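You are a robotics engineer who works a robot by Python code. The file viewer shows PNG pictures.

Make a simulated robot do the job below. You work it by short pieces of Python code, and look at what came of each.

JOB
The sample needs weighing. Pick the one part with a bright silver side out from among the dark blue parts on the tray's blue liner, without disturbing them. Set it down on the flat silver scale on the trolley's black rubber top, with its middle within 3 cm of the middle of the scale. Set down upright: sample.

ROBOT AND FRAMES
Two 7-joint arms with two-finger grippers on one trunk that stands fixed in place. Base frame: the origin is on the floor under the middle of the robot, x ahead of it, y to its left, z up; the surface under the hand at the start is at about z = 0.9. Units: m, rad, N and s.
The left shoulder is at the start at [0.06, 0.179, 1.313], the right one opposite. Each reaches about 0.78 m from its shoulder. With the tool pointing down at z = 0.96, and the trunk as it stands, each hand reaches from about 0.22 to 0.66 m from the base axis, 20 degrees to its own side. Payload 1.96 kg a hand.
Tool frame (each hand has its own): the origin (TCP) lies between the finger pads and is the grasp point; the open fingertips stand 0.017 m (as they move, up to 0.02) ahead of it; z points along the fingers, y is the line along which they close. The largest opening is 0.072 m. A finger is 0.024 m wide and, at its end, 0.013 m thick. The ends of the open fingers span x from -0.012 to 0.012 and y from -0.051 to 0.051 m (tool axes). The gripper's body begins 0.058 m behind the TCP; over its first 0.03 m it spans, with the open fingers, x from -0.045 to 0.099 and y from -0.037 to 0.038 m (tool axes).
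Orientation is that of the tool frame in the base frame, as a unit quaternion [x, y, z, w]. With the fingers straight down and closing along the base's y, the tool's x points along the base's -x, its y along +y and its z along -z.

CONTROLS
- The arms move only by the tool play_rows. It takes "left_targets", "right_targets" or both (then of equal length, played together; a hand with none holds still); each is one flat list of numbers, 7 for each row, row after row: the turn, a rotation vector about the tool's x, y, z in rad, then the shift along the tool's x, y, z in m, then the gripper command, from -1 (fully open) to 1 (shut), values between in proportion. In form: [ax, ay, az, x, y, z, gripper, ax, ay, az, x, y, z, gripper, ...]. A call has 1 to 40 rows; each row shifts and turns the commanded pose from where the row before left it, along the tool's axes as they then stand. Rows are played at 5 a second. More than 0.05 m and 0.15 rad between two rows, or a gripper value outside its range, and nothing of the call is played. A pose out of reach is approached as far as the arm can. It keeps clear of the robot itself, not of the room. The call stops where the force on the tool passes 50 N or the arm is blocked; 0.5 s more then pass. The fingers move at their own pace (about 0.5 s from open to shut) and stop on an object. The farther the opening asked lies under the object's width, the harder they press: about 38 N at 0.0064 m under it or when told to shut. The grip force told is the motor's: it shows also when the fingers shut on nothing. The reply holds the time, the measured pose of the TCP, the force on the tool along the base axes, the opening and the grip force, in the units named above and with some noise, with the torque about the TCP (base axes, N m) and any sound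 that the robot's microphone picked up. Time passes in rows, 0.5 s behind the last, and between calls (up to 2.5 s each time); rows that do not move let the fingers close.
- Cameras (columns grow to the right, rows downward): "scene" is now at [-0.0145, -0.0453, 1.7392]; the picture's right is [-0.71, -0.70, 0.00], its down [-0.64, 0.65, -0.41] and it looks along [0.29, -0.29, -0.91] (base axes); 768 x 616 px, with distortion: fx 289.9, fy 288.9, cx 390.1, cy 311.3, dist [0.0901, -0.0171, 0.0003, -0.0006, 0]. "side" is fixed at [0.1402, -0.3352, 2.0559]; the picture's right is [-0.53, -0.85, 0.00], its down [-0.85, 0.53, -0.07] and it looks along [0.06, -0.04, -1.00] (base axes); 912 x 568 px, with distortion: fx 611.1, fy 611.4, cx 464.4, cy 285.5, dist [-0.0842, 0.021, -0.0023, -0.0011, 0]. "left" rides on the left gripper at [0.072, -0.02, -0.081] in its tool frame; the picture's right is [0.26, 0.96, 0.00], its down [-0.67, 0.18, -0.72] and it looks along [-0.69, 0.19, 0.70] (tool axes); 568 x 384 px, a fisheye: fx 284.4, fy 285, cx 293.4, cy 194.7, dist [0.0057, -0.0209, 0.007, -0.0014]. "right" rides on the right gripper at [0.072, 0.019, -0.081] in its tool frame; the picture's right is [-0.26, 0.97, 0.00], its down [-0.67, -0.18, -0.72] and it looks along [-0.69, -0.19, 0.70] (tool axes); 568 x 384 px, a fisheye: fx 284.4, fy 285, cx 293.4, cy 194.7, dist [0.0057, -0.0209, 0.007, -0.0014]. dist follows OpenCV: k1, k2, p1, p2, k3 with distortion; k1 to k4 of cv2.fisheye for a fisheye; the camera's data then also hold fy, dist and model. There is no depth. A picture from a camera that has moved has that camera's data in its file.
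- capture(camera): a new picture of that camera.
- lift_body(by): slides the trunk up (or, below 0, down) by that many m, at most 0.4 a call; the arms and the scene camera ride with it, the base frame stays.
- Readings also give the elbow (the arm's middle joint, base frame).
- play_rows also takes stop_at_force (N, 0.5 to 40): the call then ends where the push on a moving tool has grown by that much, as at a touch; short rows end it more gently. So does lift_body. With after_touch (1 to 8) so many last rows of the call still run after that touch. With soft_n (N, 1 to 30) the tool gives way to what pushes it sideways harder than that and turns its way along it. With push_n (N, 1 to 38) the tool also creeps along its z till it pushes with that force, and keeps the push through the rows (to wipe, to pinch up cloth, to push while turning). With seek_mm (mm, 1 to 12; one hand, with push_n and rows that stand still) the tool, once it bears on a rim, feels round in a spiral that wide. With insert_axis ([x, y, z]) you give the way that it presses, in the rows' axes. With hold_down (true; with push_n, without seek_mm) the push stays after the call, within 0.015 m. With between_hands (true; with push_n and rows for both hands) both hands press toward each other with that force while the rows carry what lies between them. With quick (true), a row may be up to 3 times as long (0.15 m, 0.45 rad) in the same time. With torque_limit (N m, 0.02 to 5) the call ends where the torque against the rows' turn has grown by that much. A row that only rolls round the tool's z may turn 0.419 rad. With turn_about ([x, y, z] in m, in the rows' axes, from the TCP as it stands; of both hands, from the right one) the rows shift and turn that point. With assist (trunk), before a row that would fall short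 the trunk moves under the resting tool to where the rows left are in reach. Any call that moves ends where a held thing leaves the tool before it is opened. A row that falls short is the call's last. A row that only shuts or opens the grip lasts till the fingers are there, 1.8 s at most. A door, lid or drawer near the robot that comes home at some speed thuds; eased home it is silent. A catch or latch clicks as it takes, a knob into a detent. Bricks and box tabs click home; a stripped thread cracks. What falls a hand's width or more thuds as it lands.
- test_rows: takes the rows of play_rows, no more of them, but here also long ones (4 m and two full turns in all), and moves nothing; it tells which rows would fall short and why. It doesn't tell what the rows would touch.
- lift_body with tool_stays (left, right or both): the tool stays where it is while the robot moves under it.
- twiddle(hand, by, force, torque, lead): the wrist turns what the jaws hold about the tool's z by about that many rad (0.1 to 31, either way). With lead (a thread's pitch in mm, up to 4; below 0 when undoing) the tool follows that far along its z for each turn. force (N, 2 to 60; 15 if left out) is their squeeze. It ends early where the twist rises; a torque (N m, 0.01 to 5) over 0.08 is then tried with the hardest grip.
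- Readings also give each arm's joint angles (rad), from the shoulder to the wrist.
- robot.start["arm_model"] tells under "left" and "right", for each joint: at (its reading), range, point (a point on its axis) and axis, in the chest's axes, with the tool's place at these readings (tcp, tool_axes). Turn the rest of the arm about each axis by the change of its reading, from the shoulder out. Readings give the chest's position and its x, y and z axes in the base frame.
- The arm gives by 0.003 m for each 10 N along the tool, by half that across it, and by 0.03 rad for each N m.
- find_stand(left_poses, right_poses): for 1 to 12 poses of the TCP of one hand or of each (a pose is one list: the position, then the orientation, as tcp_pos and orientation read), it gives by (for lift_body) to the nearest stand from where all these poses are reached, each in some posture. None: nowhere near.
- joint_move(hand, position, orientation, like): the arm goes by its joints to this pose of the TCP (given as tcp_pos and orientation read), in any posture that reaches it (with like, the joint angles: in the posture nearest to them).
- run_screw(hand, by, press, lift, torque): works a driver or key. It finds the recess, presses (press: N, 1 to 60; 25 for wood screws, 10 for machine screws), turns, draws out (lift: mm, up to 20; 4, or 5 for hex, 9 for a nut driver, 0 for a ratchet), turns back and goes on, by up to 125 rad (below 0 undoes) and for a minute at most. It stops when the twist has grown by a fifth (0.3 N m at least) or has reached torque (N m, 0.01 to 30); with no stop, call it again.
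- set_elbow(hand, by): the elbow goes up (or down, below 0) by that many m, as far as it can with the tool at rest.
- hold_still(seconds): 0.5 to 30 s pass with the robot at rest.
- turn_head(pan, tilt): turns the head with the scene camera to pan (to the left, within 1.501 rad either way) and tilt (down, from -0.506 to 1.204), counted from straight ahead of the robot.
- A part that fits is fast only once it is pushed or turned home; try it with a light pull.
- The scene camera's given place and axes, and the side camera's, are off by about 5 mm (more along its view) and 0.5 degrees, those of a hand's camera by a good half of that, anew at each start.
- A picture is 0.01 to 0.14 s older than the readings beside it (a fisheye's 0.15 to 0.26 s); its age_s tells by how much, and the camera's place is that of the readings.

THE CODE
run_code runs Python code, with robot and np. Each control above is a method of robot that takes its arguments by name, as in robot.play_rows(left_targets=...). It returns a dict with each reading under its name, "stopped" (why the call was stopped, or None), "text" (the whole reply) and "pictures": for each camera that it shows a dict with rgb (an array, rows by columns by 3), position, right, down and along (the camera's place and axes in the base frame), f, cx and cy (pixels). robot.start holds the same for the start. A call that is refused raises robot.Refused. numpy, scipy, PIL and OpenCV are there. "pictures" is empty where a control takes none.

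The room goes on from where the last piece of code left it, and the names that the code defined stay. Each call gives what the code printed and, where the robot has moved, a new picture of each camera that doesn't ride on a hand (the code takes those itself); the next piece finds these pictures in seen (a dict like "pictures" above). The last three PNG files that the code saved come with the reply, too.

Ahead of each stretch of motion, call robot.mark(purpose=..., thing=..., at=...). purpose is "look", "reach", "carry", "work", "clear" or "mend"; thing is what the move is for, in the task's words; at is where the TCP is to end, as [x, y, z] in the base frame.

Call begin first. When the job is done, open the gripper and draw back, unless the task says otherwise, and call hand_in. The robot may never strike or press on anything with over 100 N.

Request:
begin()

```text
The code runs in /workdir/runs/start0.
clock: 0.0
left_tcp_pos: [0.47, -0.0241, 1.2742]
left_orientation: [0.0, 1.0, 0.001, -0.001]
left_ft_force: [-0.7, 0.4, -0.2]
left_torque: [0.02, 0.0, 0.01]
left_width: 0.0721
left_finger_force: 0.1
left_joint angles: [0.264, 0.705, 1.079, 1.473, 2.513, -1.339, -2.283]
left_elbow: [0.247, 0.1978, 1.5093]
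right_tcp_pos: [0.3003, -0.4025, 1.2307]
right_orientation: [0.0, 1.0, 0.0, 0.0]
right_ft_force: [-0.8, -0.2, -0.1]
right_torque: [-0.03, -0.02, 0.0]
right_width: 0.0719
right_finger_force: 0.0
right_joint angles: [0.829, 0.073, 0.077, 2.136, -0.007, 0.93, -0.749]
right_elbow: [0.0981, -0.2159, 1.5803]
trunk travel left (down, up): [-0.858, 0.132]
chest position: [0.0031, -0.002, 1.3142]
chest axes: [[1.0, 0.0004, -0.0015], [-0.0004, 1.0, 0.0009], [0.0015, -0.0009, 1.0]]
head pan, tilt: [-0.796, 1.147]
at 0 s; pictures: scene, side
```

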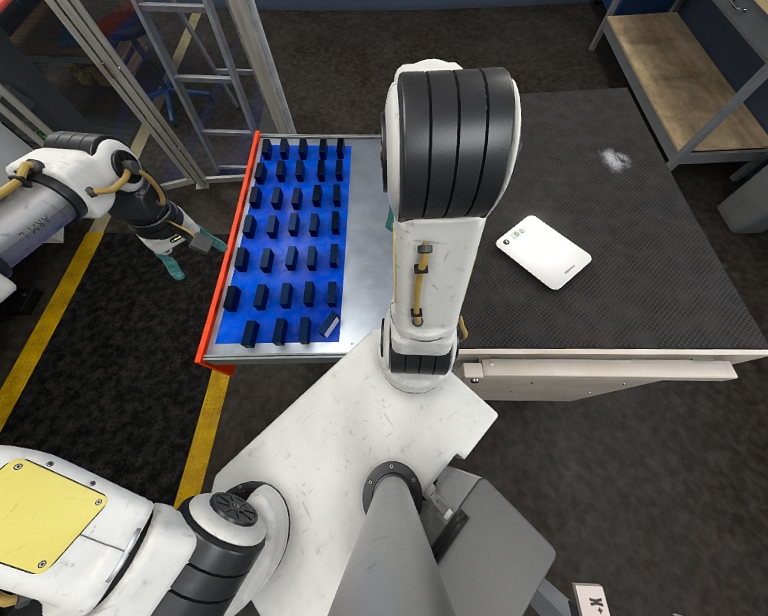

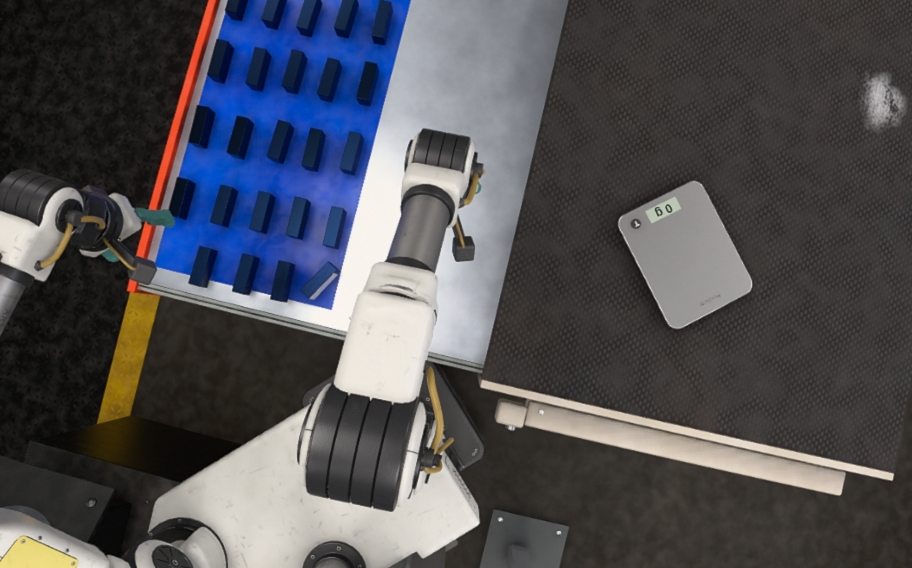

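```python
import numpy as np, cv2
from PIL import Image
S=robot.start
print(S.keys())
for k,p in S['pictures'].items():
    print(k,{a:b for a,b in p.items() if a!='rgb'})
def crop(p,box,s,name):
    im=Image.fromarray(p['rgb']).crop(box); im=im.resize((im.width*s,im.height*s),Image.BICUBIC); im.save(name)
crop(S['pictures']['scene'],(270,270,370,370),9,'a.png')
crop(S['pictures']['side'],(255,220,375,330),8,'b.png')
print(S['arm_model'])
```

```text
dict_keys(['stopped', 'text', 'clock', 'left_tcp_pos', 'left_orientation', 'left_ft_force', 'left_torque', 'left_width', 'left_finger_force', 'left_joint angles', 'left_elbow', 'right_tcp_pos', 'right_orientation', 'right_ft_force', 'right_torque', 'right_width', 'right_finger_force', 'right_joint angles', 'right_elbow', 'trunk travel left (down, up)', 'chest position', 'chest axes', 'head pan, tilt', 'pictures', 'arm_model'])
scene {'position': array([-0.0145, -0.0453,  1.7392]), 'right': array([-7.140e-01, -7.001e-01,  4.000e-04]), 'down': array([-0.6387,  0.6511, -0.4102]), 'along': array([ 0.2869, -0.2931, -0.912 ]), 'f': 289.9, 'cx': 390.1, 'cy': 311.3, 'fy': 288.9, 'dist': array([ 0.0901, -0.0171,  0.0003, -0.0006,  0.    ]), 'model': 'radial', 'age_s': 0.105}
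right {'position': array([ 0.2282, -0.3844,  1.3121]), 'right': array([0.2624, 0.965 , 0.0012]), 'down': array([ 0.6754, -0.1846,  0.714 ]), 'along': array([ 0.6892, -0.1866, -0.7001]), 'f': 284.4, 'cx': 293.4, 'cy': 194.7, 'fy': 285.0, 'dist': array([ 0.0057, -0.0209,  0.007 , -0.0014]), 'model': 'fisheye', 'age_s': 0.224}
left {'position': array([ 0.3974, -0.0445,  1.3548]), 'right': array([-0.2613,  0.9653,  0.0032]), 'down': array([0.6747, 0.1802, 0.7157]), 'along': array([ 0.6903,  0.1892, -0.6983]), 'f': 284.4, 'cx': 293.4, 'cy': 194.7, 'fy': 285.0, 'dist': array([ 0.0057, -0.0209,  0.007 , -0.0014]), 'model': 'fisheye', 'age_s': 0.215}
side {'position': array([ 0.1402, -0.3352,  2.0559]), 'right': array([-0.5306, -0.8476,  0.    ]), 'down': array([-0.8456,  0.5294, -0.0684]), 'along': array([ 0.058 , -0.0363, -0.9977]), 'f': 611.1, 'cx': 464.4, 'cy': 285.5, 'fy': 611.4, 'dist': array([-0.0842,  0.021 , -0.0023, -0.0011,  0.    ]), 'model': 'radial', 'age_s': 0.124}
{'left': {'at': [0.26354, 0.70494, 1.07826, 1.47236, 2.5138, -1.33919, -2.28237], 'range': [[-2.25147, 2.25147], [-0.31416, 2.70526], [-2.56563, 2.56563], [0.03491, 2.56563], [-2.86234, 2.86234], [-2.00713, 0.95993], [-3.00197, 3.00197]], 'point': [[0.0582, 0.1796, -0.0997], [0.058, 0.1797, 0.0003], [0.1086, 0.1935, 0.0621], [0.2465, 0.1993, 0.1956], [0.3298, 0.1339, 0.2], [0.4653, -0.0229, 0.1513], [0.4654, -0.0229, 0.0813]], 'axis': [[-0.0015, 0.0009, 1.0], [-0.2606, 0.9655, -0.0013], [-0.6244, -0.1695, -0.7625], [0.5256, 0.6309, -0.5707], [-0.6364, 0.7368, 0.2285], [-0.757, -0.6534, -0.0014], [-0.0018, -0.0001, 1.0]], 'slides': [False, False, False, False, False, False, False], 'tcp': [0.4656, -0.0229, -0.0367], 'tool_axes': [[-1.0, -0.0004, -0.0018], [-0.0004, 1.0, 0.0001], [0.0018, 0.0001, -1.0]]},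 'right': {'at': [0.82955, 0.074, 0.07732, 2.13698, -0.00716, 0.93044, -0.74857], 'range': [[-2.25147, 2.25147], [-0.31416, 2.70526], [-2.56563, 2.56563], [0.03491, 2.56563], [-2.86234, 2.86234], [-2.00713, 0.95993], [-3.00197, 3.00197]], 'point': [[0.0582, -0.1775, -0.0994], [0.058, -0.1774, 0.0006], [0.0619, -0.1817, 0.0814], [0.0963, -0.2154, 0.2674], [0.1702, -0.2843, 0.2354], [0.2955, -0.4006, 0.1086], [0.2957, -0.4007, 0.0386]], 'axis': [[0.0015, -0.0009, -1.0], [0.7377, 0.6752, 0.0005], [0.0485, -0.0537, 0.9974], [0.6834, 0.73, 0.0061], [0.5888, -0.5462, -0.5958], [0.6803, 0.7329, 0.0004], [0.0019, -0.0012, -1.0]], 'slides': [False, False, False, False, False, False, False], 'tcp': [0.2959, -0.4008, -0.0794], 'tool_axes': [[-1.0, -0.0004, -0.0019], [-0.0004, 1.0, -0.0012], [0.0019, -0.0012, -1.0]]}}
at 0 s; pictures: a.png, b.png
```

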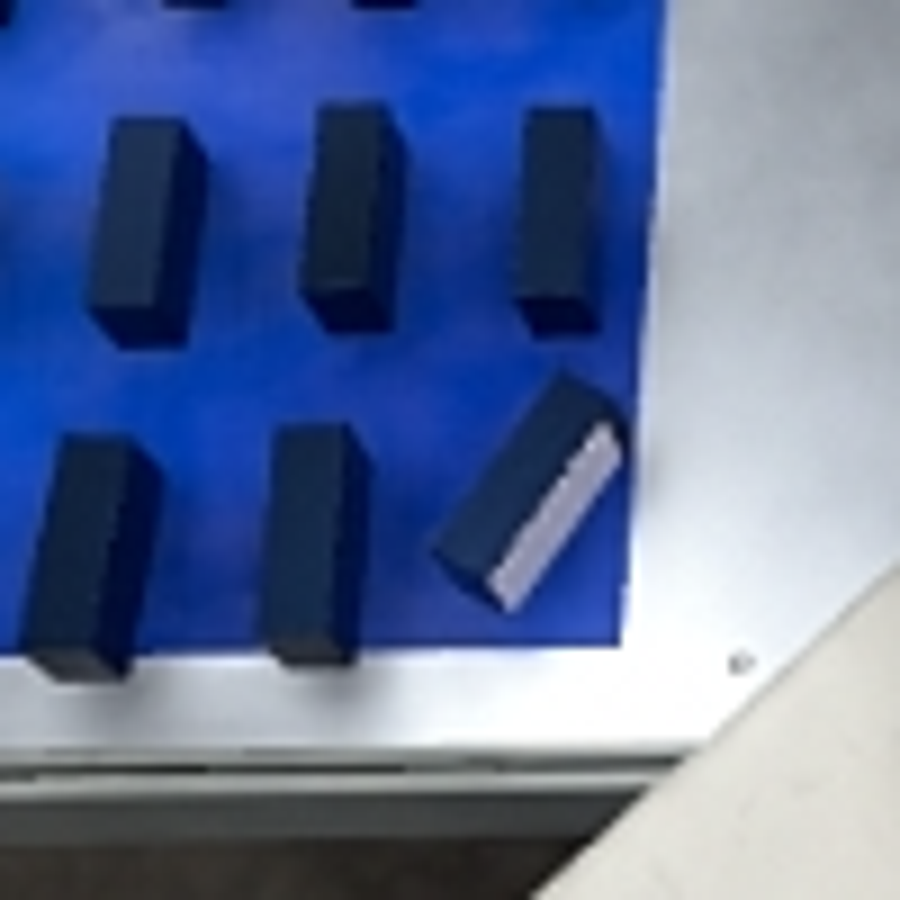

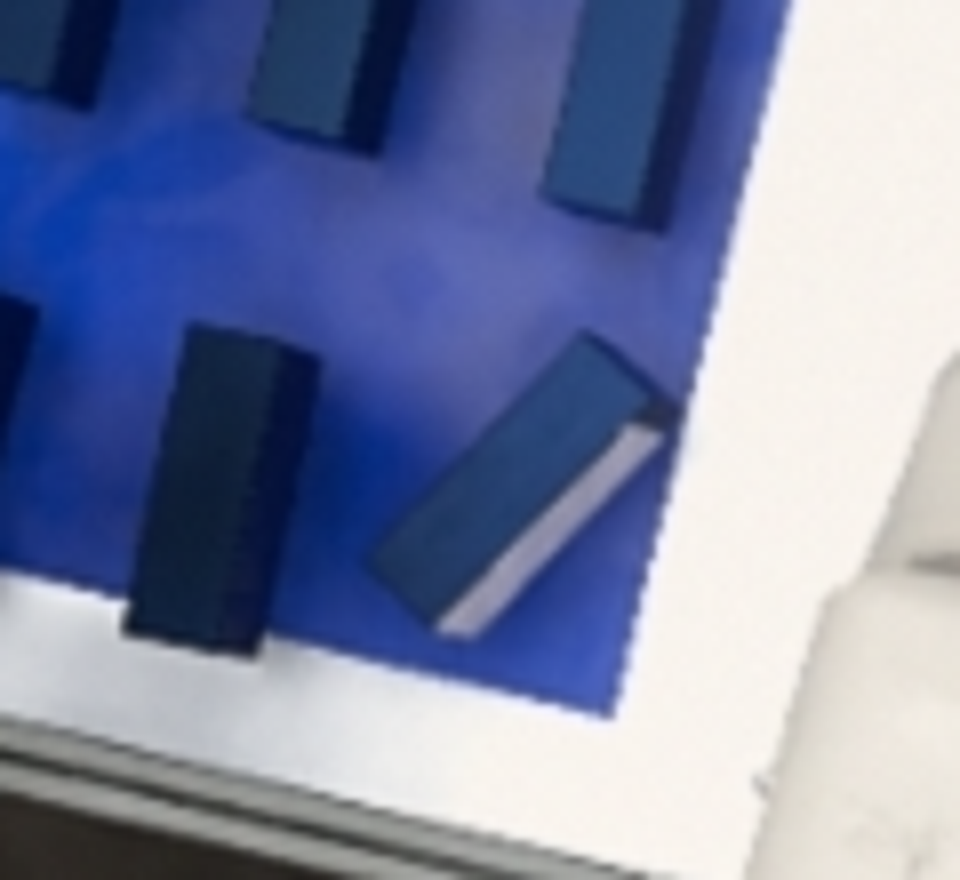

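```python
def ray(p,uv):
    K=np.array([[p['f'],0,p['cx']],[0,p['fy'],p['cy']],[0,0,1]])
    pts=np.array(uv,float).reshape(-1,1,2)
    if p['model']=='fisheye': n=cv2.fisheye.undistortPoints(pts,K,np.array(p['dist']))
    else: n=cv2.undistortPointsIter(pts,K,np.array(p['dist']),None,None,(3,100,1e-9))
    x,y=n.ravel()
    d=x*p['right']+y*p['down']+p['along']
    return np.array(p['position']),d/np.linalg.norm(d)
def proj(p,X):
    X=np.atleast_2d(X)-p['position']
    c=np.stack([X@p['right'],X@p['down'],X@p['along']],1)
    K=np.array([[p['f'],0,p['cx']],[0,p['fy'],p['cy']],[0,0,1]])
    if p['model']=='fisheye': u,_=cv2.fisheye.projectPoints(c.reshape(-1,1,3),np.zeros(3),np.zeros(3),K,np.array(p['dist']))
    else: u,_=cv2.projectPoints(c,np.zeros(3),np.zeros(3),K,np.array(p['dist']))
    return u.reshape(-1,2)
def tri(*rs):
    A=np.zeros((3,3));b=np.zeros(3)
    for o,d in rs:
        M=np.eye(3)-np.outer(d,d);A+=M;b+=M@o
    X=np.linalg.solve(A,b)
    return X,[np.linalg.norm(np.cross(X-o,d)) for o,d in rs]
def onz(p,uv,z):
    o,d=ray(p,uv);return o+d*(z-o[2])/d[2]
P=S['pictures'];sc=P['scene'];sd=P['side']
np.set_printoptions(precision=4,suppress=True)
a=lambda x,y:(270+(x+.5)/9-.5,270+(y+.5)/9-.5)
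b=lambda x,y:(255+(x+.5)/8-.5,220+(y+.5)/8-.5)
for u,v in [((563,370),(585,330)),((612,402),(655,395)),((487,581),(432,628)),((432,548),(366,563)),((620,648),(615,716)),((510,613),(470,638)),((513,297),(542,196)),((582,297),(634,220))]:
    print(tri(ray(sc,a(*u)),ray(sd,b(*v))))
crop(P['right'],(0,0,568,384),2,'a.png')
crop(sc,(485,200,605,300),8,'b.png')
crop(sd,(605,170,765,340),6,'c.png')
```

```text
(array([ 0.3811, -0.1846,  0.9083]), [np.float64(0.00350907759421256), np.float64(0.0035090775942124815)])
(array([ 0.3605, -0.1896,  0.9048]), [np.float64(0.0025029759388892616), np.float64(0.0025029759388893688)])
(array([ 0.341 , -0.1162,  0.9048]), [np.float64(0.0030743234604350233), np.float64(0.0030743234604349405)])
(array([ 0.3624, -0.111 ,  0.9064]), [np.float64(0.0028679454856531048), np.float64(0.002867945485652963)])
(array([ 0.3055, -0.1358,  0.8657]), [np.float64(0.003141570598572077), np.float64(0.0031415705985720823)])
(array([ 0.3395, -0.1169,  0.8735]), [np.float64(0.0030863275717701653), np.float64(0.0030863275717700482)])
(array([ 0.415 , -0.1917,  0.9071]), [np.float64(0.0026189038528060637), np.float64(0.0026189038528060603)])
(array([ 0.3974, -0.208 ,  0.9088]), [np.float64(0.003260741391198138), np.float64(0.0032607413911982567)])
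at 0 s; pictures: a.png, b.png, c.png
```

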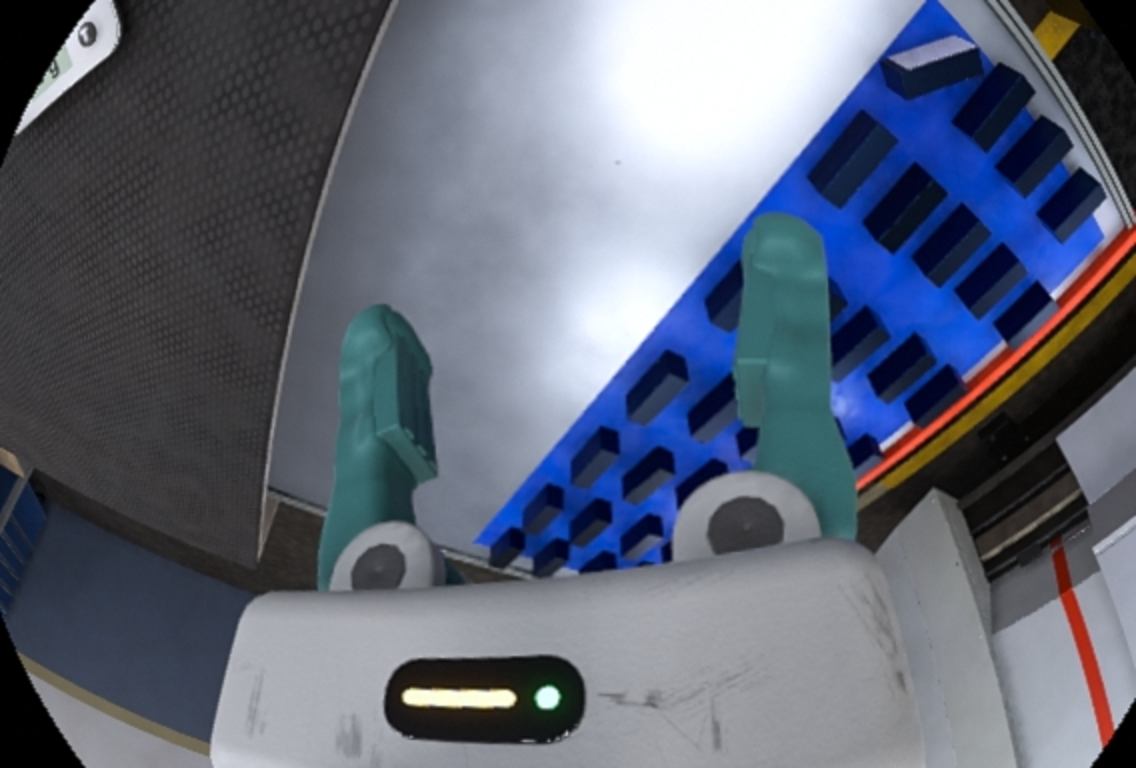

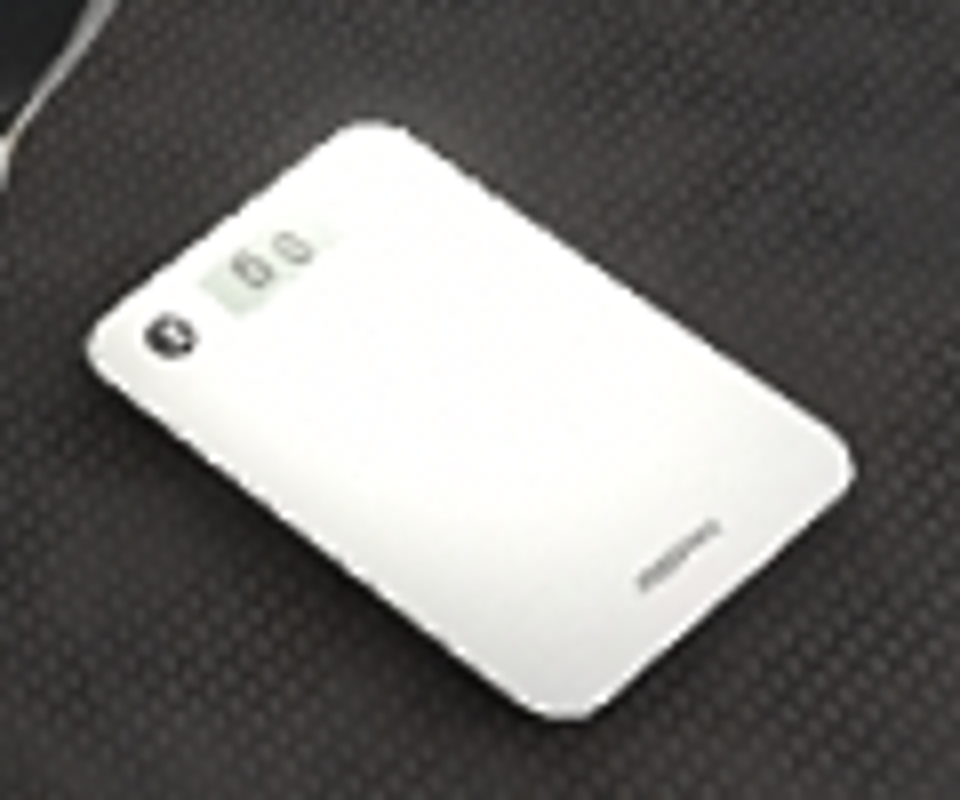

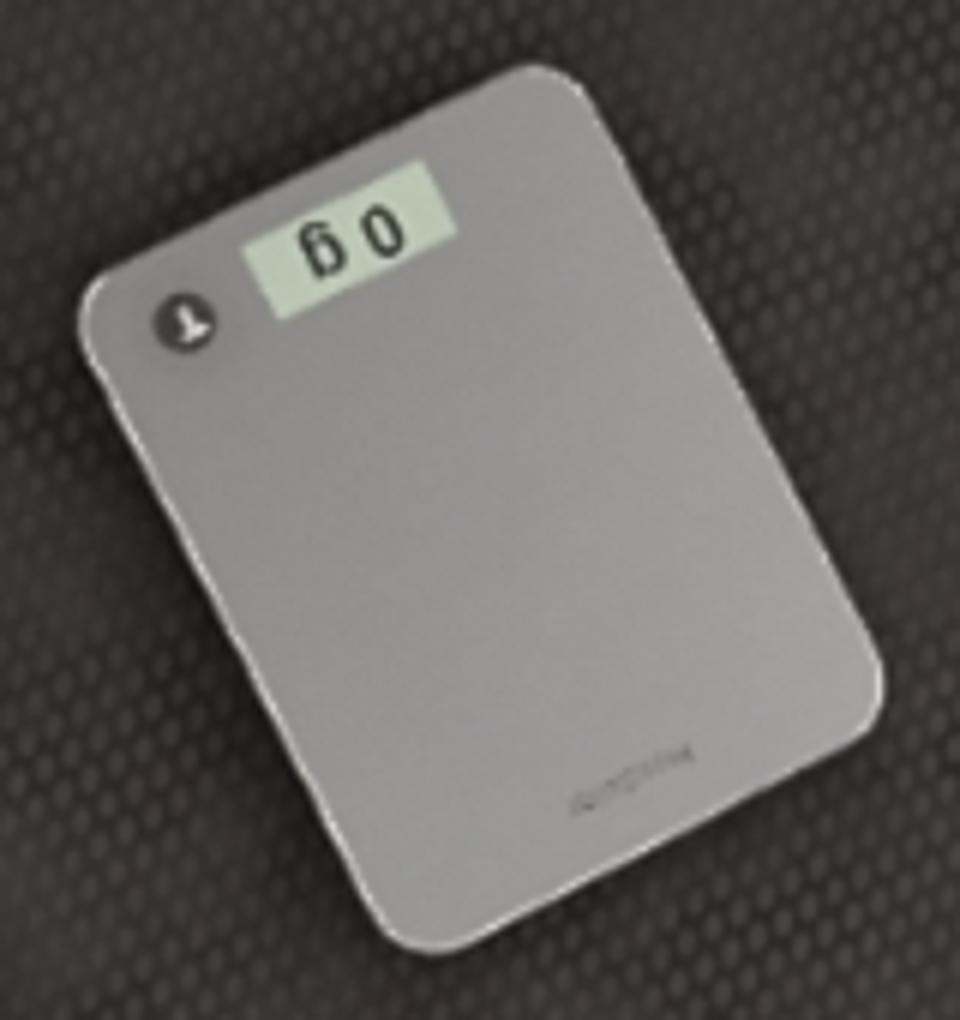

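```python
a2=lambda x,y:(485+(x+.5)/8-.5,200+(y+.5)/8-.5)
b2=lambda x,y:(605+(x+.5)/6-.5,170+(y+.5)/6-.5)
for u,v in [((169,336),(185,322)),((293,248),(383,231)),((680,555),(632,780)),((250,270),(321,251))]:
    print(tri(ray(sc,a2(*u)),ray(sd,b2(*v))))
print(tri(ray(sc,a2(169,336)),ray(sd,b2(185,322)),ray(P['right'],(43.5,16.5))))
print(tri(ray(sd,b2(185,322)),ray(P['right'],(43.5,16.5))))
crop(P['right'],(420,0,530,90),9,'a.png')
crop(P['left'],(0,0,568,384),2,'b.png')
crop(sc,(190,120,420,380),4,'c.png')
```

```text
(array([ 0.1303, -0.6823,  1.0182]), [np.float64(0.004863296190789812), np.float64(0.004863296190789815)])
(array([ 0.1215, -0.7461,  1.0191]), [np.float64(0.0052576933646994485), np.float64(0.005257693364699401)])
(array([-0.0509, -0.7188,  1.0233]), [np.float64(0.00668304311059992), np.float64(0.006683043110600063)])
(array([ 0.1266, -0.7273,  1.0187]), [np.float64(0.004811198037886221), np.float64(0.004811198037886315)])
(array([ 0.1311, -0.6847,  1.013 ]), [np.float64(0.00564614766275834), np.float64(0.004401175912719656), np.float64(0.0014031293828331089)])
(array([ 0.134 , -0.6808,  1.0158]), [np.float64(0.0009553435093392669), np.float64(0.0009553435093393167)])
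at 0 s; pictures: a.png, b.png, c.png
```

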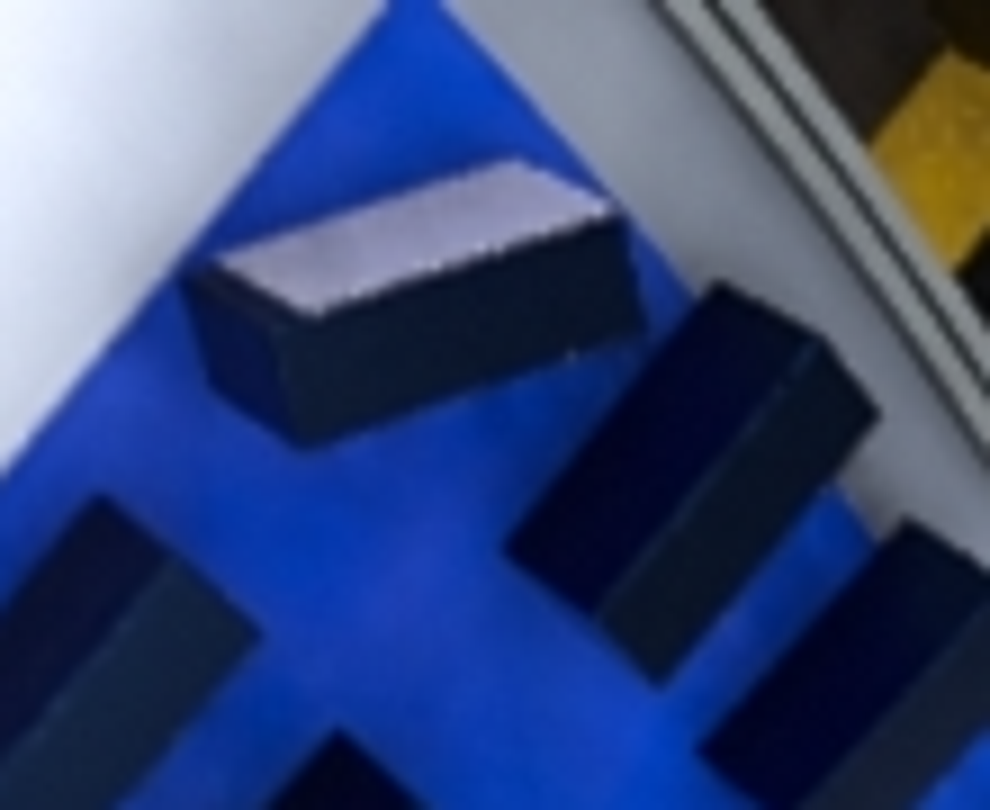

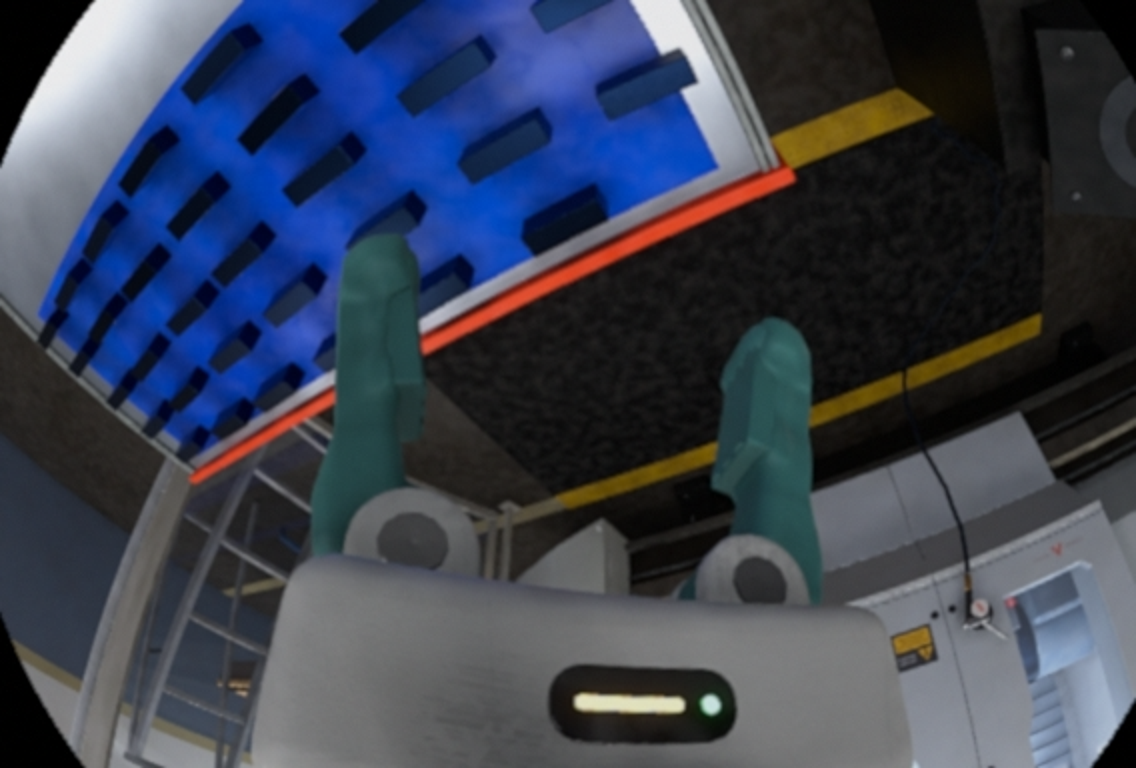

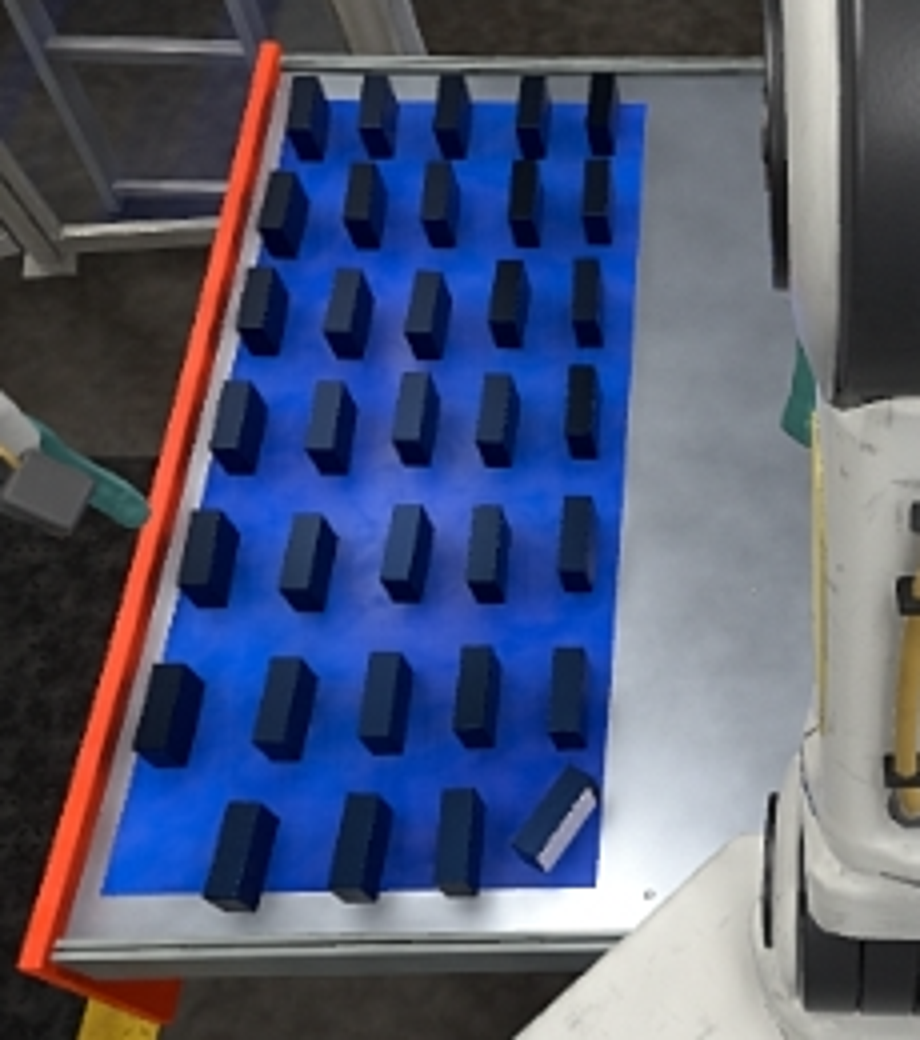

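```python
rc=P['right']
r=lambda x,y:(420+(x+.5)/9-.5,(y+.5)/9-.5)
for n,u,v,w in [('A',(563,370),(585,330),(305,450)),('B',(612,402),(655,395),(278,332)),('C',(487,581),(432,628),(622,212)),('D',(432,548),(366,563),(645,335)),('Cb',(510,613),(470,638),(515,157)),('n1',(513,297),(542,196),(262,633)),('n2',(582,297),(634,220),(178,555)),('m1',(277,424),(190,322),(660,690)),('m2',(345,422),(280,340),(597,618))]:
    print(n,tri(ray(sc,a(*u)),ray(sd,b(*v)),ray(rc,r(*w)))[0],tri(ray(sc,a(*u)),ray(rc,r(*w))),tri(ray(sd,b(*v)),ray(rc,r(*w))))
# scale outline
for p,box,th in [(sd,(605,170,765,340),100),(sc,(485,200,605,300),150)]:
    g=p['rgb'][box[1]:box[3],box[0]:box[2]].mean(2)
    cs,_=cv2.findContours((g>th).astype(np.uint8),cv2.RETR_EXTERNAL,cv2.CHAIN_APPROX_NONE)
    c=max(cs,key=cv2.contourArea).reshape(-1,2)+box[:2]
    W=np.array([onz(p,u,1.017)[:2] for u in c])
    print(cv2.minAreaRect((W*1000).astype(np.float32)))
# rim
for z in (0.88,0.9,0.92,0.94):
    print(z,onz(sd,b(0,720),z),onz(sd,b(670,875),z),onz(sc,a(0,755),z),onz(sc,a(690,745),z),onz(rc,r(650,0),z),onz(rc,r(985,450),z))
# trolley corner
print(onz(sd,(481,377),1.0),onz(sd,(568,0),1.0),onz(sd,(893,473),1.0))
```

```text
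A [ 0.3753 -0.1832  0.9265] (array([ 0.3714, -0.1828,  0.93  ]), [np.float64(0.0031470232381272814), np.float64(0.003147023238127101)]) (array([ 0.3759, -0.1846,  0.9337]), [np.float64(0.002750720101093986), np.float64(0.0027507201010938047)])
B [ 0.3542 -0.1878  0.9258] (array([ 0.3509, -0.1867,  0.9286]), [np.float64(0.0029148351852419027), np.float64(0.0029148351852418875)]) (array([ 0.3534, -0.1914,  0.9385]), [np.float64(0.0027275320855820765), np.float64(0.0027275320855819707)])
C [ 0.3348 -0.1163  0.9259] (array([ 0.3317, -0.1158,  0.9279]), [np.float64(0.002762331506288159), np.float64(0.0027623315062882464)]) (array([ 0.3355, -0.1193,  0.9343]), [np.float64(0.0027372159640757484), np.float64(0.002737215964075673)])
D [ 0.3567 -0.1112  0.9261] (array([ 0.3538, -0.1108,  0.928 ]), [np.float64(0.0031661111806802387), np.float64(0.0031661111806802976)]) (array([ 0.3572, -0.1139,  0.9338]), [np.float64(0.0020853817036966117), np.float64(0.002085381703696718)])
Cb [ 0.334  -0.1169  0.8924] (array([ 0.3308, -0.1166,  0.8946]), [np.float64(0.0022745585004815597), np.float64(0.0022745585004815758)]) (array([ 0.3346, -0.1193,  0.8998]), [np.float64(0.0028030497400768407), np.float64(0.0028030497400769157)])
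n1 [ 0.4093 -0.1903  0.9236] (array([ 0.4058, -0.1898,  0.9269]), [np.float64(0.002919662498771694), np.float64(0.0029196624987717574)]) (array([ 0.4094, -0.1918,  0.9306]), [np.float64(0.0022401930522138445), np.float64(0.002240193052213786)])
n2 [ 0.3928 -0.2064  0.9237] (array([ 0.3892, -0.2062,  0.9272]), [np.float64(0.0032775115674041986), np.float64(0.0032775115674044033)]) (array([ 0.3936, -0.2072,  0.9295]), [np.float64(0.0019522928649427017), np.float64(0.0019522928649426256)])
m1 [ 0.4268 -0.1043  0.927 ] (array([ 0.4233, -0.1037,  0.9296]), [np.float64(0.002358652213177496), np.float64(0.002358652213177715)]) (array([ 0.4265, -0.1071,  0.9341]), [np.float64(0.00291457092292399), np.float64(0.0029145709229240237)])
m2 [ 0.4116 -0.1203  0.9267] (array([ 0.4079, -0.1198,  0.9295]), [np.float64(0.0023649937897440086), np.float64(0.0023649937897438)]) (array([ 0.4115, -0.1228,  0.9337]), [np.float64(0.003095241877172292), np.float64(0.0030952418771723242)])
((43.69175720214844, -726.233154296875), (169.61642456054688, 218.91102600097656), 84.39495849609375)
((32.94329833984375, -732.23095703125), (173.10223388671875, 222.4664764404297), 85.01647186279297)
0.88 [ 0.3847 -0.0078  0.88  ] [ 0.2662 -0.1276  0.88  ] [0.4166 0.0312 0.88  ] [ 0.2549 -0.1299  0.88  ] [ 0.3045 -0.0726  0.88  ] [0.3982 0.0233 0.88  ]
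0.9 [ 0.3805 -0.0134  0.9   ] [ 0.2641 -0.1311  0.9   ] [0.4066 0.0294 0.9   ] [ 0.2486 -0.1279  0.9   ] [ 0.301 -0.087  0.9  ] [0.3903 0.0045 0.9   ]
0.92 [ 0.3764 -0.0189  0.92  ] [ 0.262  -0.1346  0.92  ] [0.3965 0.0277 0.92  ] [ 0.2424 -0.1259  0.92  ] [ 0.2975 -0.1015  0.92  ] [ 0.3824 -0.0144  0.92  ]
0.94 [ 0.3722 -0.0245  0.94  ] [ 0.2598 -0.1382  0.94  ] [0.3865 0.0259 0.94  ] [ 0.2361 -0.124   0.94  ] [ 0.2939 -0.1159  0.94  ] [ 0.3746 -0.0333  0.94  ]
[ 0.0528 -0.3142  1.    ] [ 0.5427 -0.8105  1.    ] [-0.489 -0.843  1.   ]
at 0 s; pictures: none, as the robot has not moved
```

```python
from scipy.spatial.transform import Rotation as Rot, Slerp
def Rdown(yaw): return Rot.from_euler('z',yaw)*Rot.from_quat([0,1,0,0])
def gcmd(w): return float(np.clip(1-2*w/0.072,-1,1))
def rows_from(p0,R0,poses):
    out=[];p=np.array(p0,float);R=R0
    for q,Rq,g in poses:
        out+=list((R.inv()*Rq).as_rotvec())+list(R.inv().apply(np.array(q)-p))+[g]
        p=np.array(q);R=Rq
    return [float(x) for x in out]
def bez(C,t):
    C=[np.array(c,float) for c in C]
    while len(C)>1: C=[(1-t)*C[i]+t*C[i+1] for i in range(len(C)-1)]
    return C[0]
def path(C,R0,R1,g0,g1,n,rot=(0,1)):
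    ts=np.linspace(0,1,400);pts=np.array([bez(C,t) for t in ts])
    L=np.r_[0,np.cumsum(np.linalg.norm(np.diff(pts,axis=0),axis=1))]
    sl=Slerp([0,1],Rot.concatenate([R0,R1]));out=[]
    for i in range(1,n+1):
        s=.5-.5*np.cos(np.pi*i/n)
        out.append((bez(C,np.interp(s*L[-1],L,ts)),sl(float(np.clip((s-rot[0])/(rot[1]-rot[0]),0,1))),g0+(g1-g0)*s))
    return out
def chk(rows):
    A=np.array(rows).reshape(-1,7);print(len(A),'rows; max turn',np.linalg.norm(A[:,:3],axis=1).max(),'max shift',np.linalg.norm(A[:,3:6],axis=1).max())
yaw=np.radians(-74.8);Rg=Rdown(yaw)
p0=np.array(S['right_tcp_pos']);R0=Rot.from_quat(S['right_orientation'])
hover=np.array([0.355,-0.150,0.985])
ps=path([p0,[0.325,-0.30,1.13],[0.355,-0.150,1.08],hover],R0,Rg,-1,gcmd(0.05),15)
rows1=rows_from(p0,R0,ps);chk(rows1)
print(robot.test_rows(right_targets=rows1)['text'])
allp=ps+[([0.355,-0.150,0.92],Rg,0),([0.355,-0.150,1.0],Rg,0),([0.3,-0.28,1.11],Rg,0),([0.15,-0.55,1.12],Rg,0),([0.04,-0.728,1.09],Rg,0),([0.04,-0.728,1.035],Rg,0),([0.04,-0.728,1.15],Rg,0)]
print(robot.test_rows(right_targets=rows_from(p0,R0,allp))['text'])
```

```text
15 rows; max turn 0.13646256528607364 max shift 0.038306362270692944
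every row is in reach
right hand would fall short: row 20, 21, 22 (row 20: joint 6 at its end (1 is at the shoulder); short by 0.032 m and 0.017 rad; another posture of the arm reaches the last pose; with assist the robot looks for a place from which the rows are in reach)
at 0 s; pictures: scene, side
```

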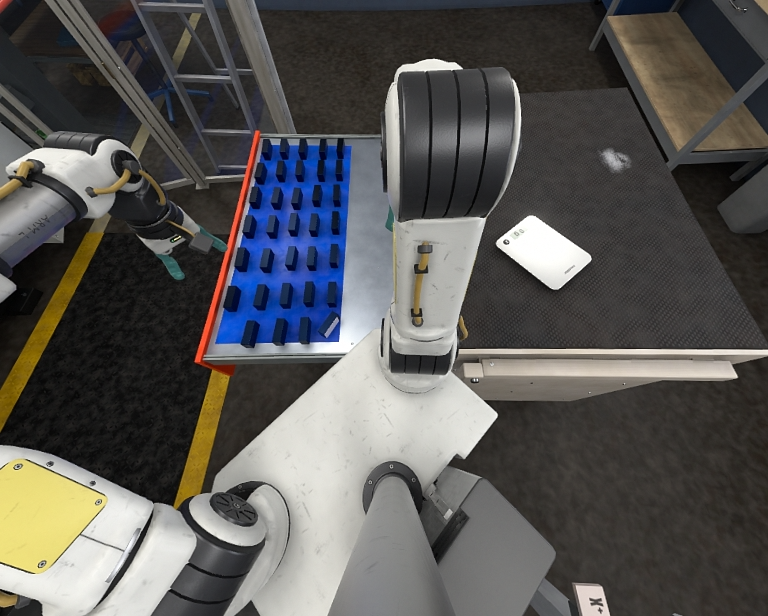

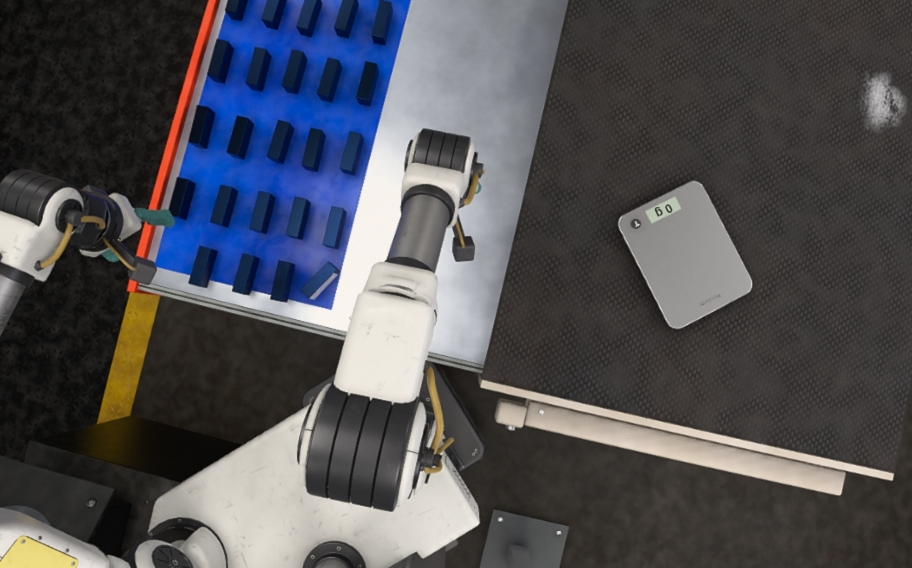

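```python
def Rlean(yaw,t): return Rdown(yaw)*Rot.from_euler('y',-t)
print(Rlean(yaw,0.2).as_matrix())
for td in (0,6,10,14,18):
    t=np.radians(td);Ra=Rlean(yaw,t);Rb=Rlean(np.radians(-85),t)
    allp=[([0.33,-0.27,1.12],Slerp([0,1],Rot.concatenate([R0,Ra]))(0.5),0),(hover,Ra,0),([0.355,-0.150,0.92],Ra,0),([0.355,-0.150,1.0],Ra,0),([0.3,-0.28,1.09],Ra,0),([0.15,-0.55,1.10],Rb,0),([0.04,-0.728,1.07],Rb,0),([0.04,-0.728,1.035],Rb,0),([0.04,-0.71,1.10],Rb,0),([0.06,-0.66,1.16],Rb,0)]
    print(td,robot.test_rows(right_targets=rows_from(p0,R0,allp))['text'])
print(robot.find_stand(right_poses=[[0.355,-0.15,0.92]+list(Rg.as_quat()),[0.04,-0.728,1.04]+list(Rg.as_quat())])['text'])
```

```text
[[-0.257   0.965   0.0521]
 [ 0.9458  0.2622 -0.1917]
 [-0.1987  0.     -0.9801]]
0 right hand would fall short: row 7, 8, 9, 10 (row 7: joint 6 at its end (1 is at the shoulder); short by 0.022 m and 0.0 rad; another posture of the arm reaches the last pose; with assist the robot looks for a place from which the rows are in reach)
6 every row is in reach
10 every row is in reach
14 right hand would fall short: row 6 (row 6: joint 4 at its end (1 is at the shoulder); short by 0.298 m and 0.175 rad; another posture of the arm reaches the last pose; with assist the robot looks for a place from which the rows are in reach)
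18 right hand would fall short: row 5, 6 (row 5: joint 4 at its end (1 is at the shoulder); short by 0.011 m and 0.0 rad; another posture of the arm reaches the last pose; with assist the robot looks for a place from which the rows are in reach)
by: 0.0
at 0 s; pictures: scene, side
```

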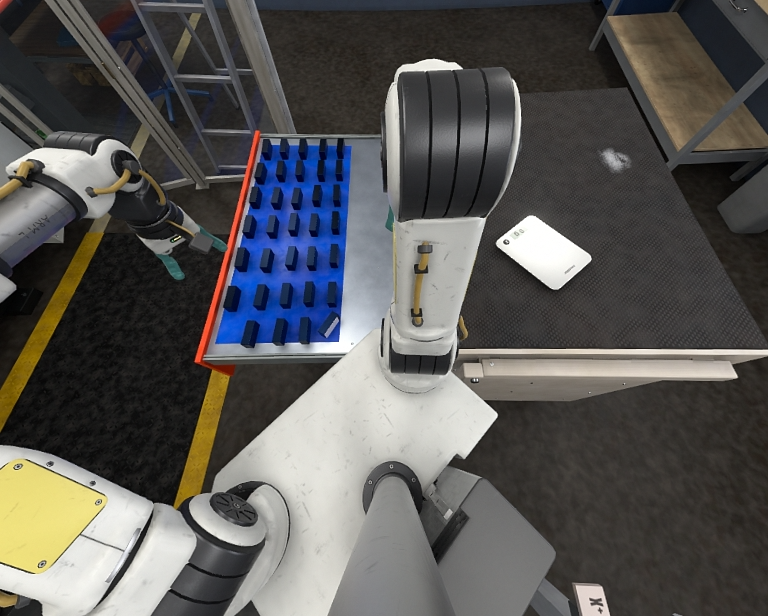

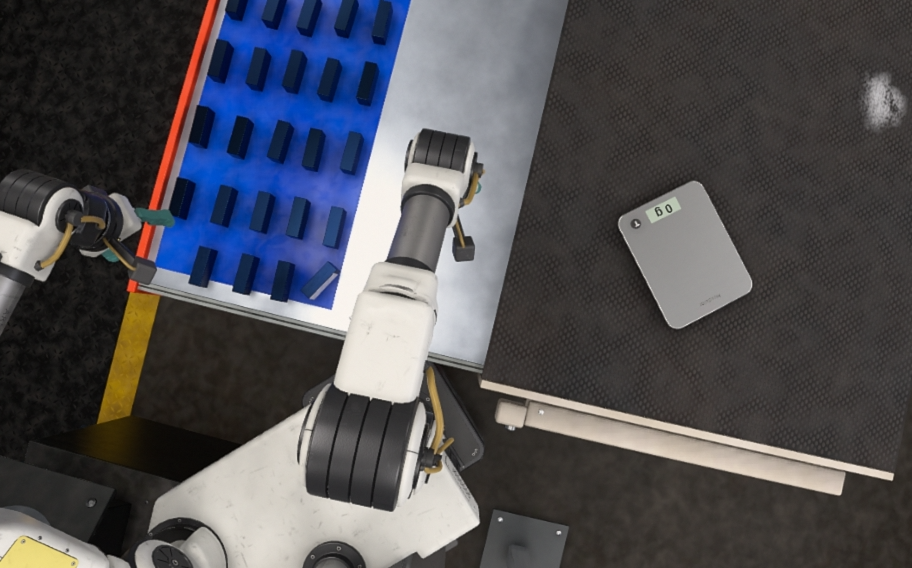

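```python
lean=np.radians(8);Ra=Rlean(yaw,lean);Rb=Rlean(np.radians(-88),lean)
ps=path([p0,[0.325,-0.30,1.12],[0.355,-0.155,1.06],hover],R0,Ra,-1,gcmd(0.05),15)
rows1=rows_from(p0,R0,ps);chk(rows1)
g=[0.355,-0.150,0.92]
ps2=path([g,[0.355,-0.15,1.13],[0.36,-0.30,1.10],[0.18,-0.62,1.12],[0.04,-0.728,1.12],[0.04,-0.728,1.07]],Ra,Rb,1,1,22)
t=robot.test_rows(right_targets=rows_from(p0,R0,ps+[(g,Ra,0)]+ps2+[([0.04,-0.728,1.035],Rb,1),([0.05,-0.70,1.14],Rb,1)]))['text'];print(t)
if t.strip().startswith('every row'):
    robot.mark(purpose='reach',thing='sample',at=g)
    res=robot.play_rows(right_targets=rows1);print(res['text'])
    c1=robot.capture(camera='right');h1=c1['pictures']['right']
    crop(h1,(0,0,568,384),2,'a.png')
```

```text
15 rows; max turn 0.13712725849577603 max shift 0.03787922581818526
every row is in reach
clock: 4.0
left_tcp_pos: [0.4685, -0.0252, 1.2735]
left_orientation: [0.0, 1.0, 0.001, -0.001]
left_ft_force: [-0.1, 0.6, 0.7]
left_torque: [-0.02, -0.03, 0.01]
left_width: 0.0721
left_finger_force: 0.0
left_joint angles: [0.265, 0.703, 1.079, 1.475, 2.515, -1.34, -2.281]
left_elbow: [0.2514, 0.1976, 1.5078]
right_tcp_pos: [0.353, -0.1497, 0.9859]
right_orientation: [0.607, 0.792, -0.042, 0.054]
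right_ft_force: [0.6, 0.0, 0.3]
right_torque: [0.0, 0.04, -0.01]
right_width: 0.0521
right_finger_force: 0.0
right_joint angles: [-0.375, 0.799, -0.18, 2.229, -0.082, 0.119, 1.637]
right_elbow: [0.2659, -0.1054, 1.4781]
right joints allow a turn about the tool's z of: [2.618, -5.76]
trunk travel left (down, up): [-0.858, 0.132]
chest position: [0.0022, -0.0004, 1.3137]
chest axes: [[1.0, 0.0, -0.002], [0.0, 1.0, 0.0001], [0.002, -0.0001, 1.0]]
head pan, tilt: [-0.796, 1.147]
at 4 s; pictures: scene, side, a.png
```

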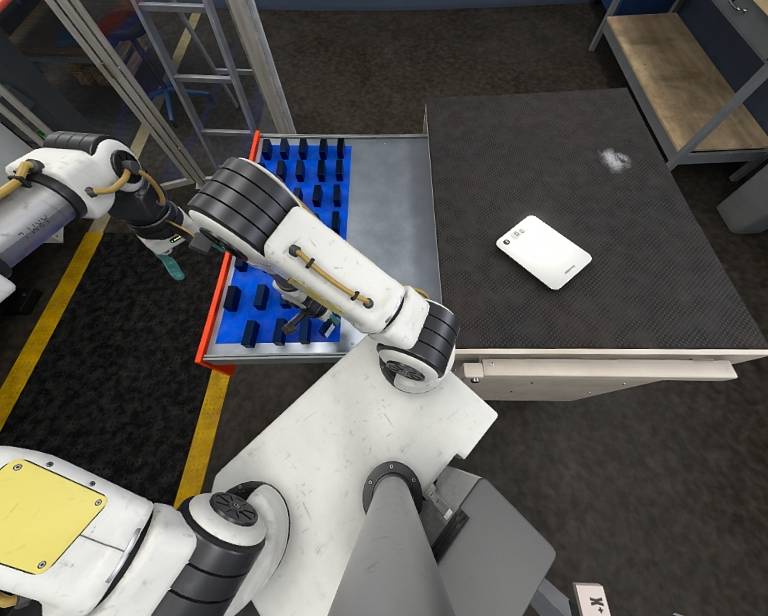

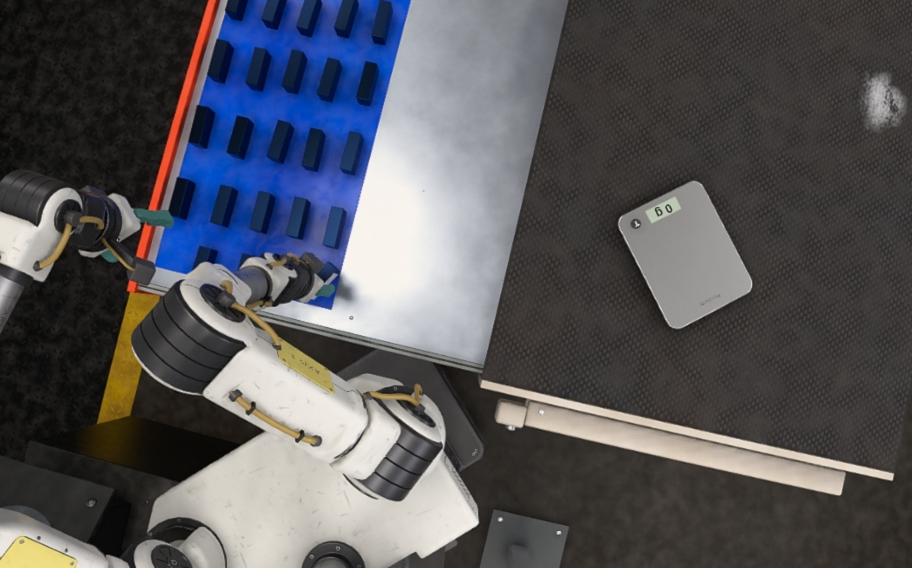

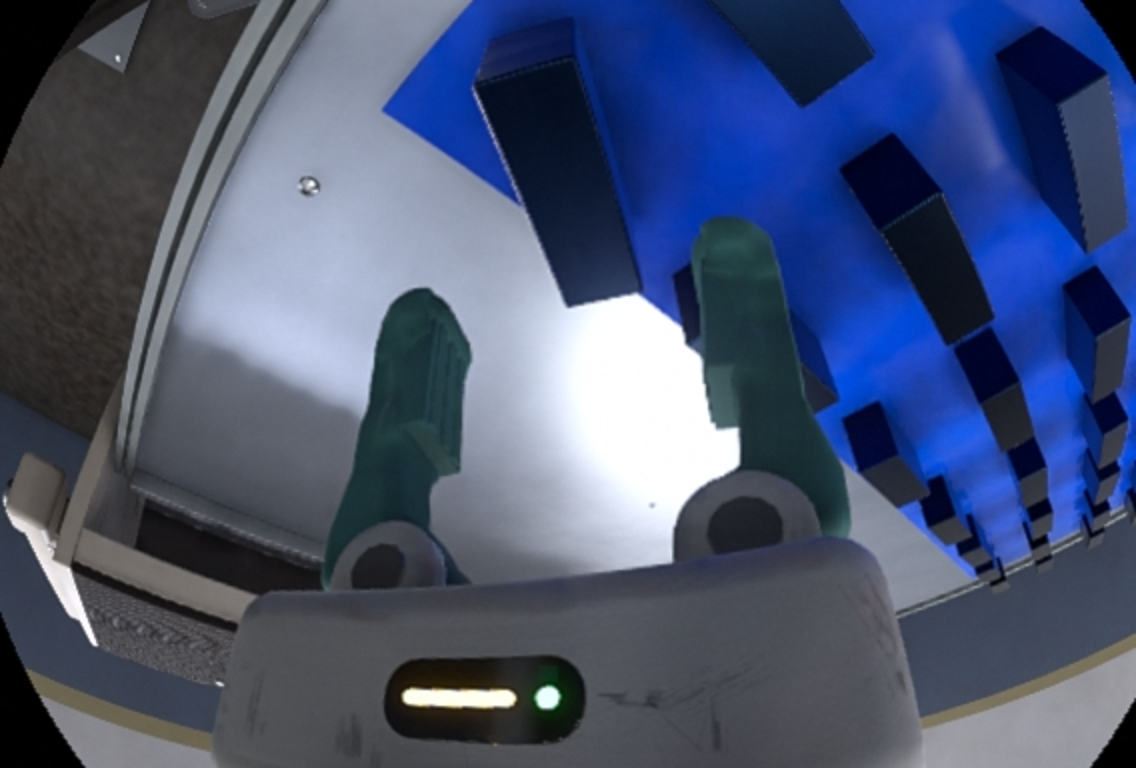

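```python
h=lambda x,y:((x+.5)/2-.5,(y+.5)/2-.5)
pts={}
for n,u,w,v in [('A',(641,292),(305,450),(585,330)),('B',(567,307),(278,332),(655,395)),('C',(474,86),(622,212),(432,628)),('D',(574,57),(645,335),(366,563)),('Cb',(490,41),(515,157),(470,638)),('m1',(875,54),(660,690),(190,322)),('m2',(803,107),(597,618),(280,340))]:
    X,e=tri(ray(h1,h(*u)),ray(rc,r(*w)));pts[n]=X
    print(n,X,np.round(e,4),tri(ray(h1,h(*u)),ray(sd,b(*v)))[0])
print('liner corner',tri(ray(h1,h(382,111)),ray(sd,b(615,716))))
cen=np.mean([pts[k] for k in 'ABCD'],0);print(cen)
for z in (0.928,0.932,0.936):
    Q=[onz(h1,h(*u),z) for u in [(641,292),(567,307),(474,86),(574,57)]]
    d=Q[0]+Q[1]-Q[2]-Q[3]
    print(z,np.mean(Q,0),np.degrees(np.arctan2(d[1],d[0])),np.linalg.norm(d)/2,np.linalg.norm(Q[0]-Q[1]),np.linalg.norm(Q[2]-Q[3]))
# trolley top edge
for uv1,uv2 in [((443,348),(481,377))]:
    print(tri(ray(seen['scene'],uv1),ray(seen['side'],uv2)))
print(tri(ray(h1,h(66,563)),ray(seen['side'],(481,378))))
```

```text
A [ 0.3722 -0.1828  0.9318] [0.0017 0.0017] [ 0.3751 -0.1851  0.9297]
B [ 0.3504 -0.1876  0.9329] [0.0021 0.0021] [ 0.3528 -0.1905  0.9307]
C [ 0.3312 -0.1165  0.9319] [0.0024 0.0024] [ 0.3337 -0.1173  0.9343]
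D [ 0.3538 -0.1108  0.9307] [0.0024 0.0024] [ 0.3558 -0.1122  0.9292]
Cb [ 0.3306 -0.1166  0.8971] [0.0019 0.0019] [ 0.3333 -0.1174  0.9003]
m1 [ 0.4247 -0.1031  0.9292] [0.0013 0.0013] [ 0.432  -0.1058  0.9171]
m2 [ 0.4083 -0.1202  0.9307] [0.0015 0.0015] [ 0.414  -0.123   0.9222]
liner corner (array([ 0.2992, -0.1364,  0.9005]), [np.float64(0.005059360421810606), np.float64(0.0050593604218105775)])
[ 0.3519 -0.1494  0.9318]
0.928 [ 0.3498 -0.1514  0.928 ] -75.12831317948468 0.07719158776645199 0.023622233484691422 0.0240113114355927
0.932 [ 0.3498 -0.1487  0.932 ] -75.12831317948468 0.0747603566556976 0.02287822613084287 0.023255049658093687
0.936 [ 0.3498 -0.146   0.936 ] -75.12831317948469 0.07232912554494322 0.022134218776994317 0.022498787880594732
(array([ 0.0486, -0.3143,  0.9684]), [np.float64(0.001771187041955002), np.float64(0.001771187041954987)])
(array([ 0.0473, -0.3088,  0.9934]), [np.float64(0.005609997905185942), np.float64(0.005609997905185938)])
at 4 s; pictures: none, as the robot has not moved
```

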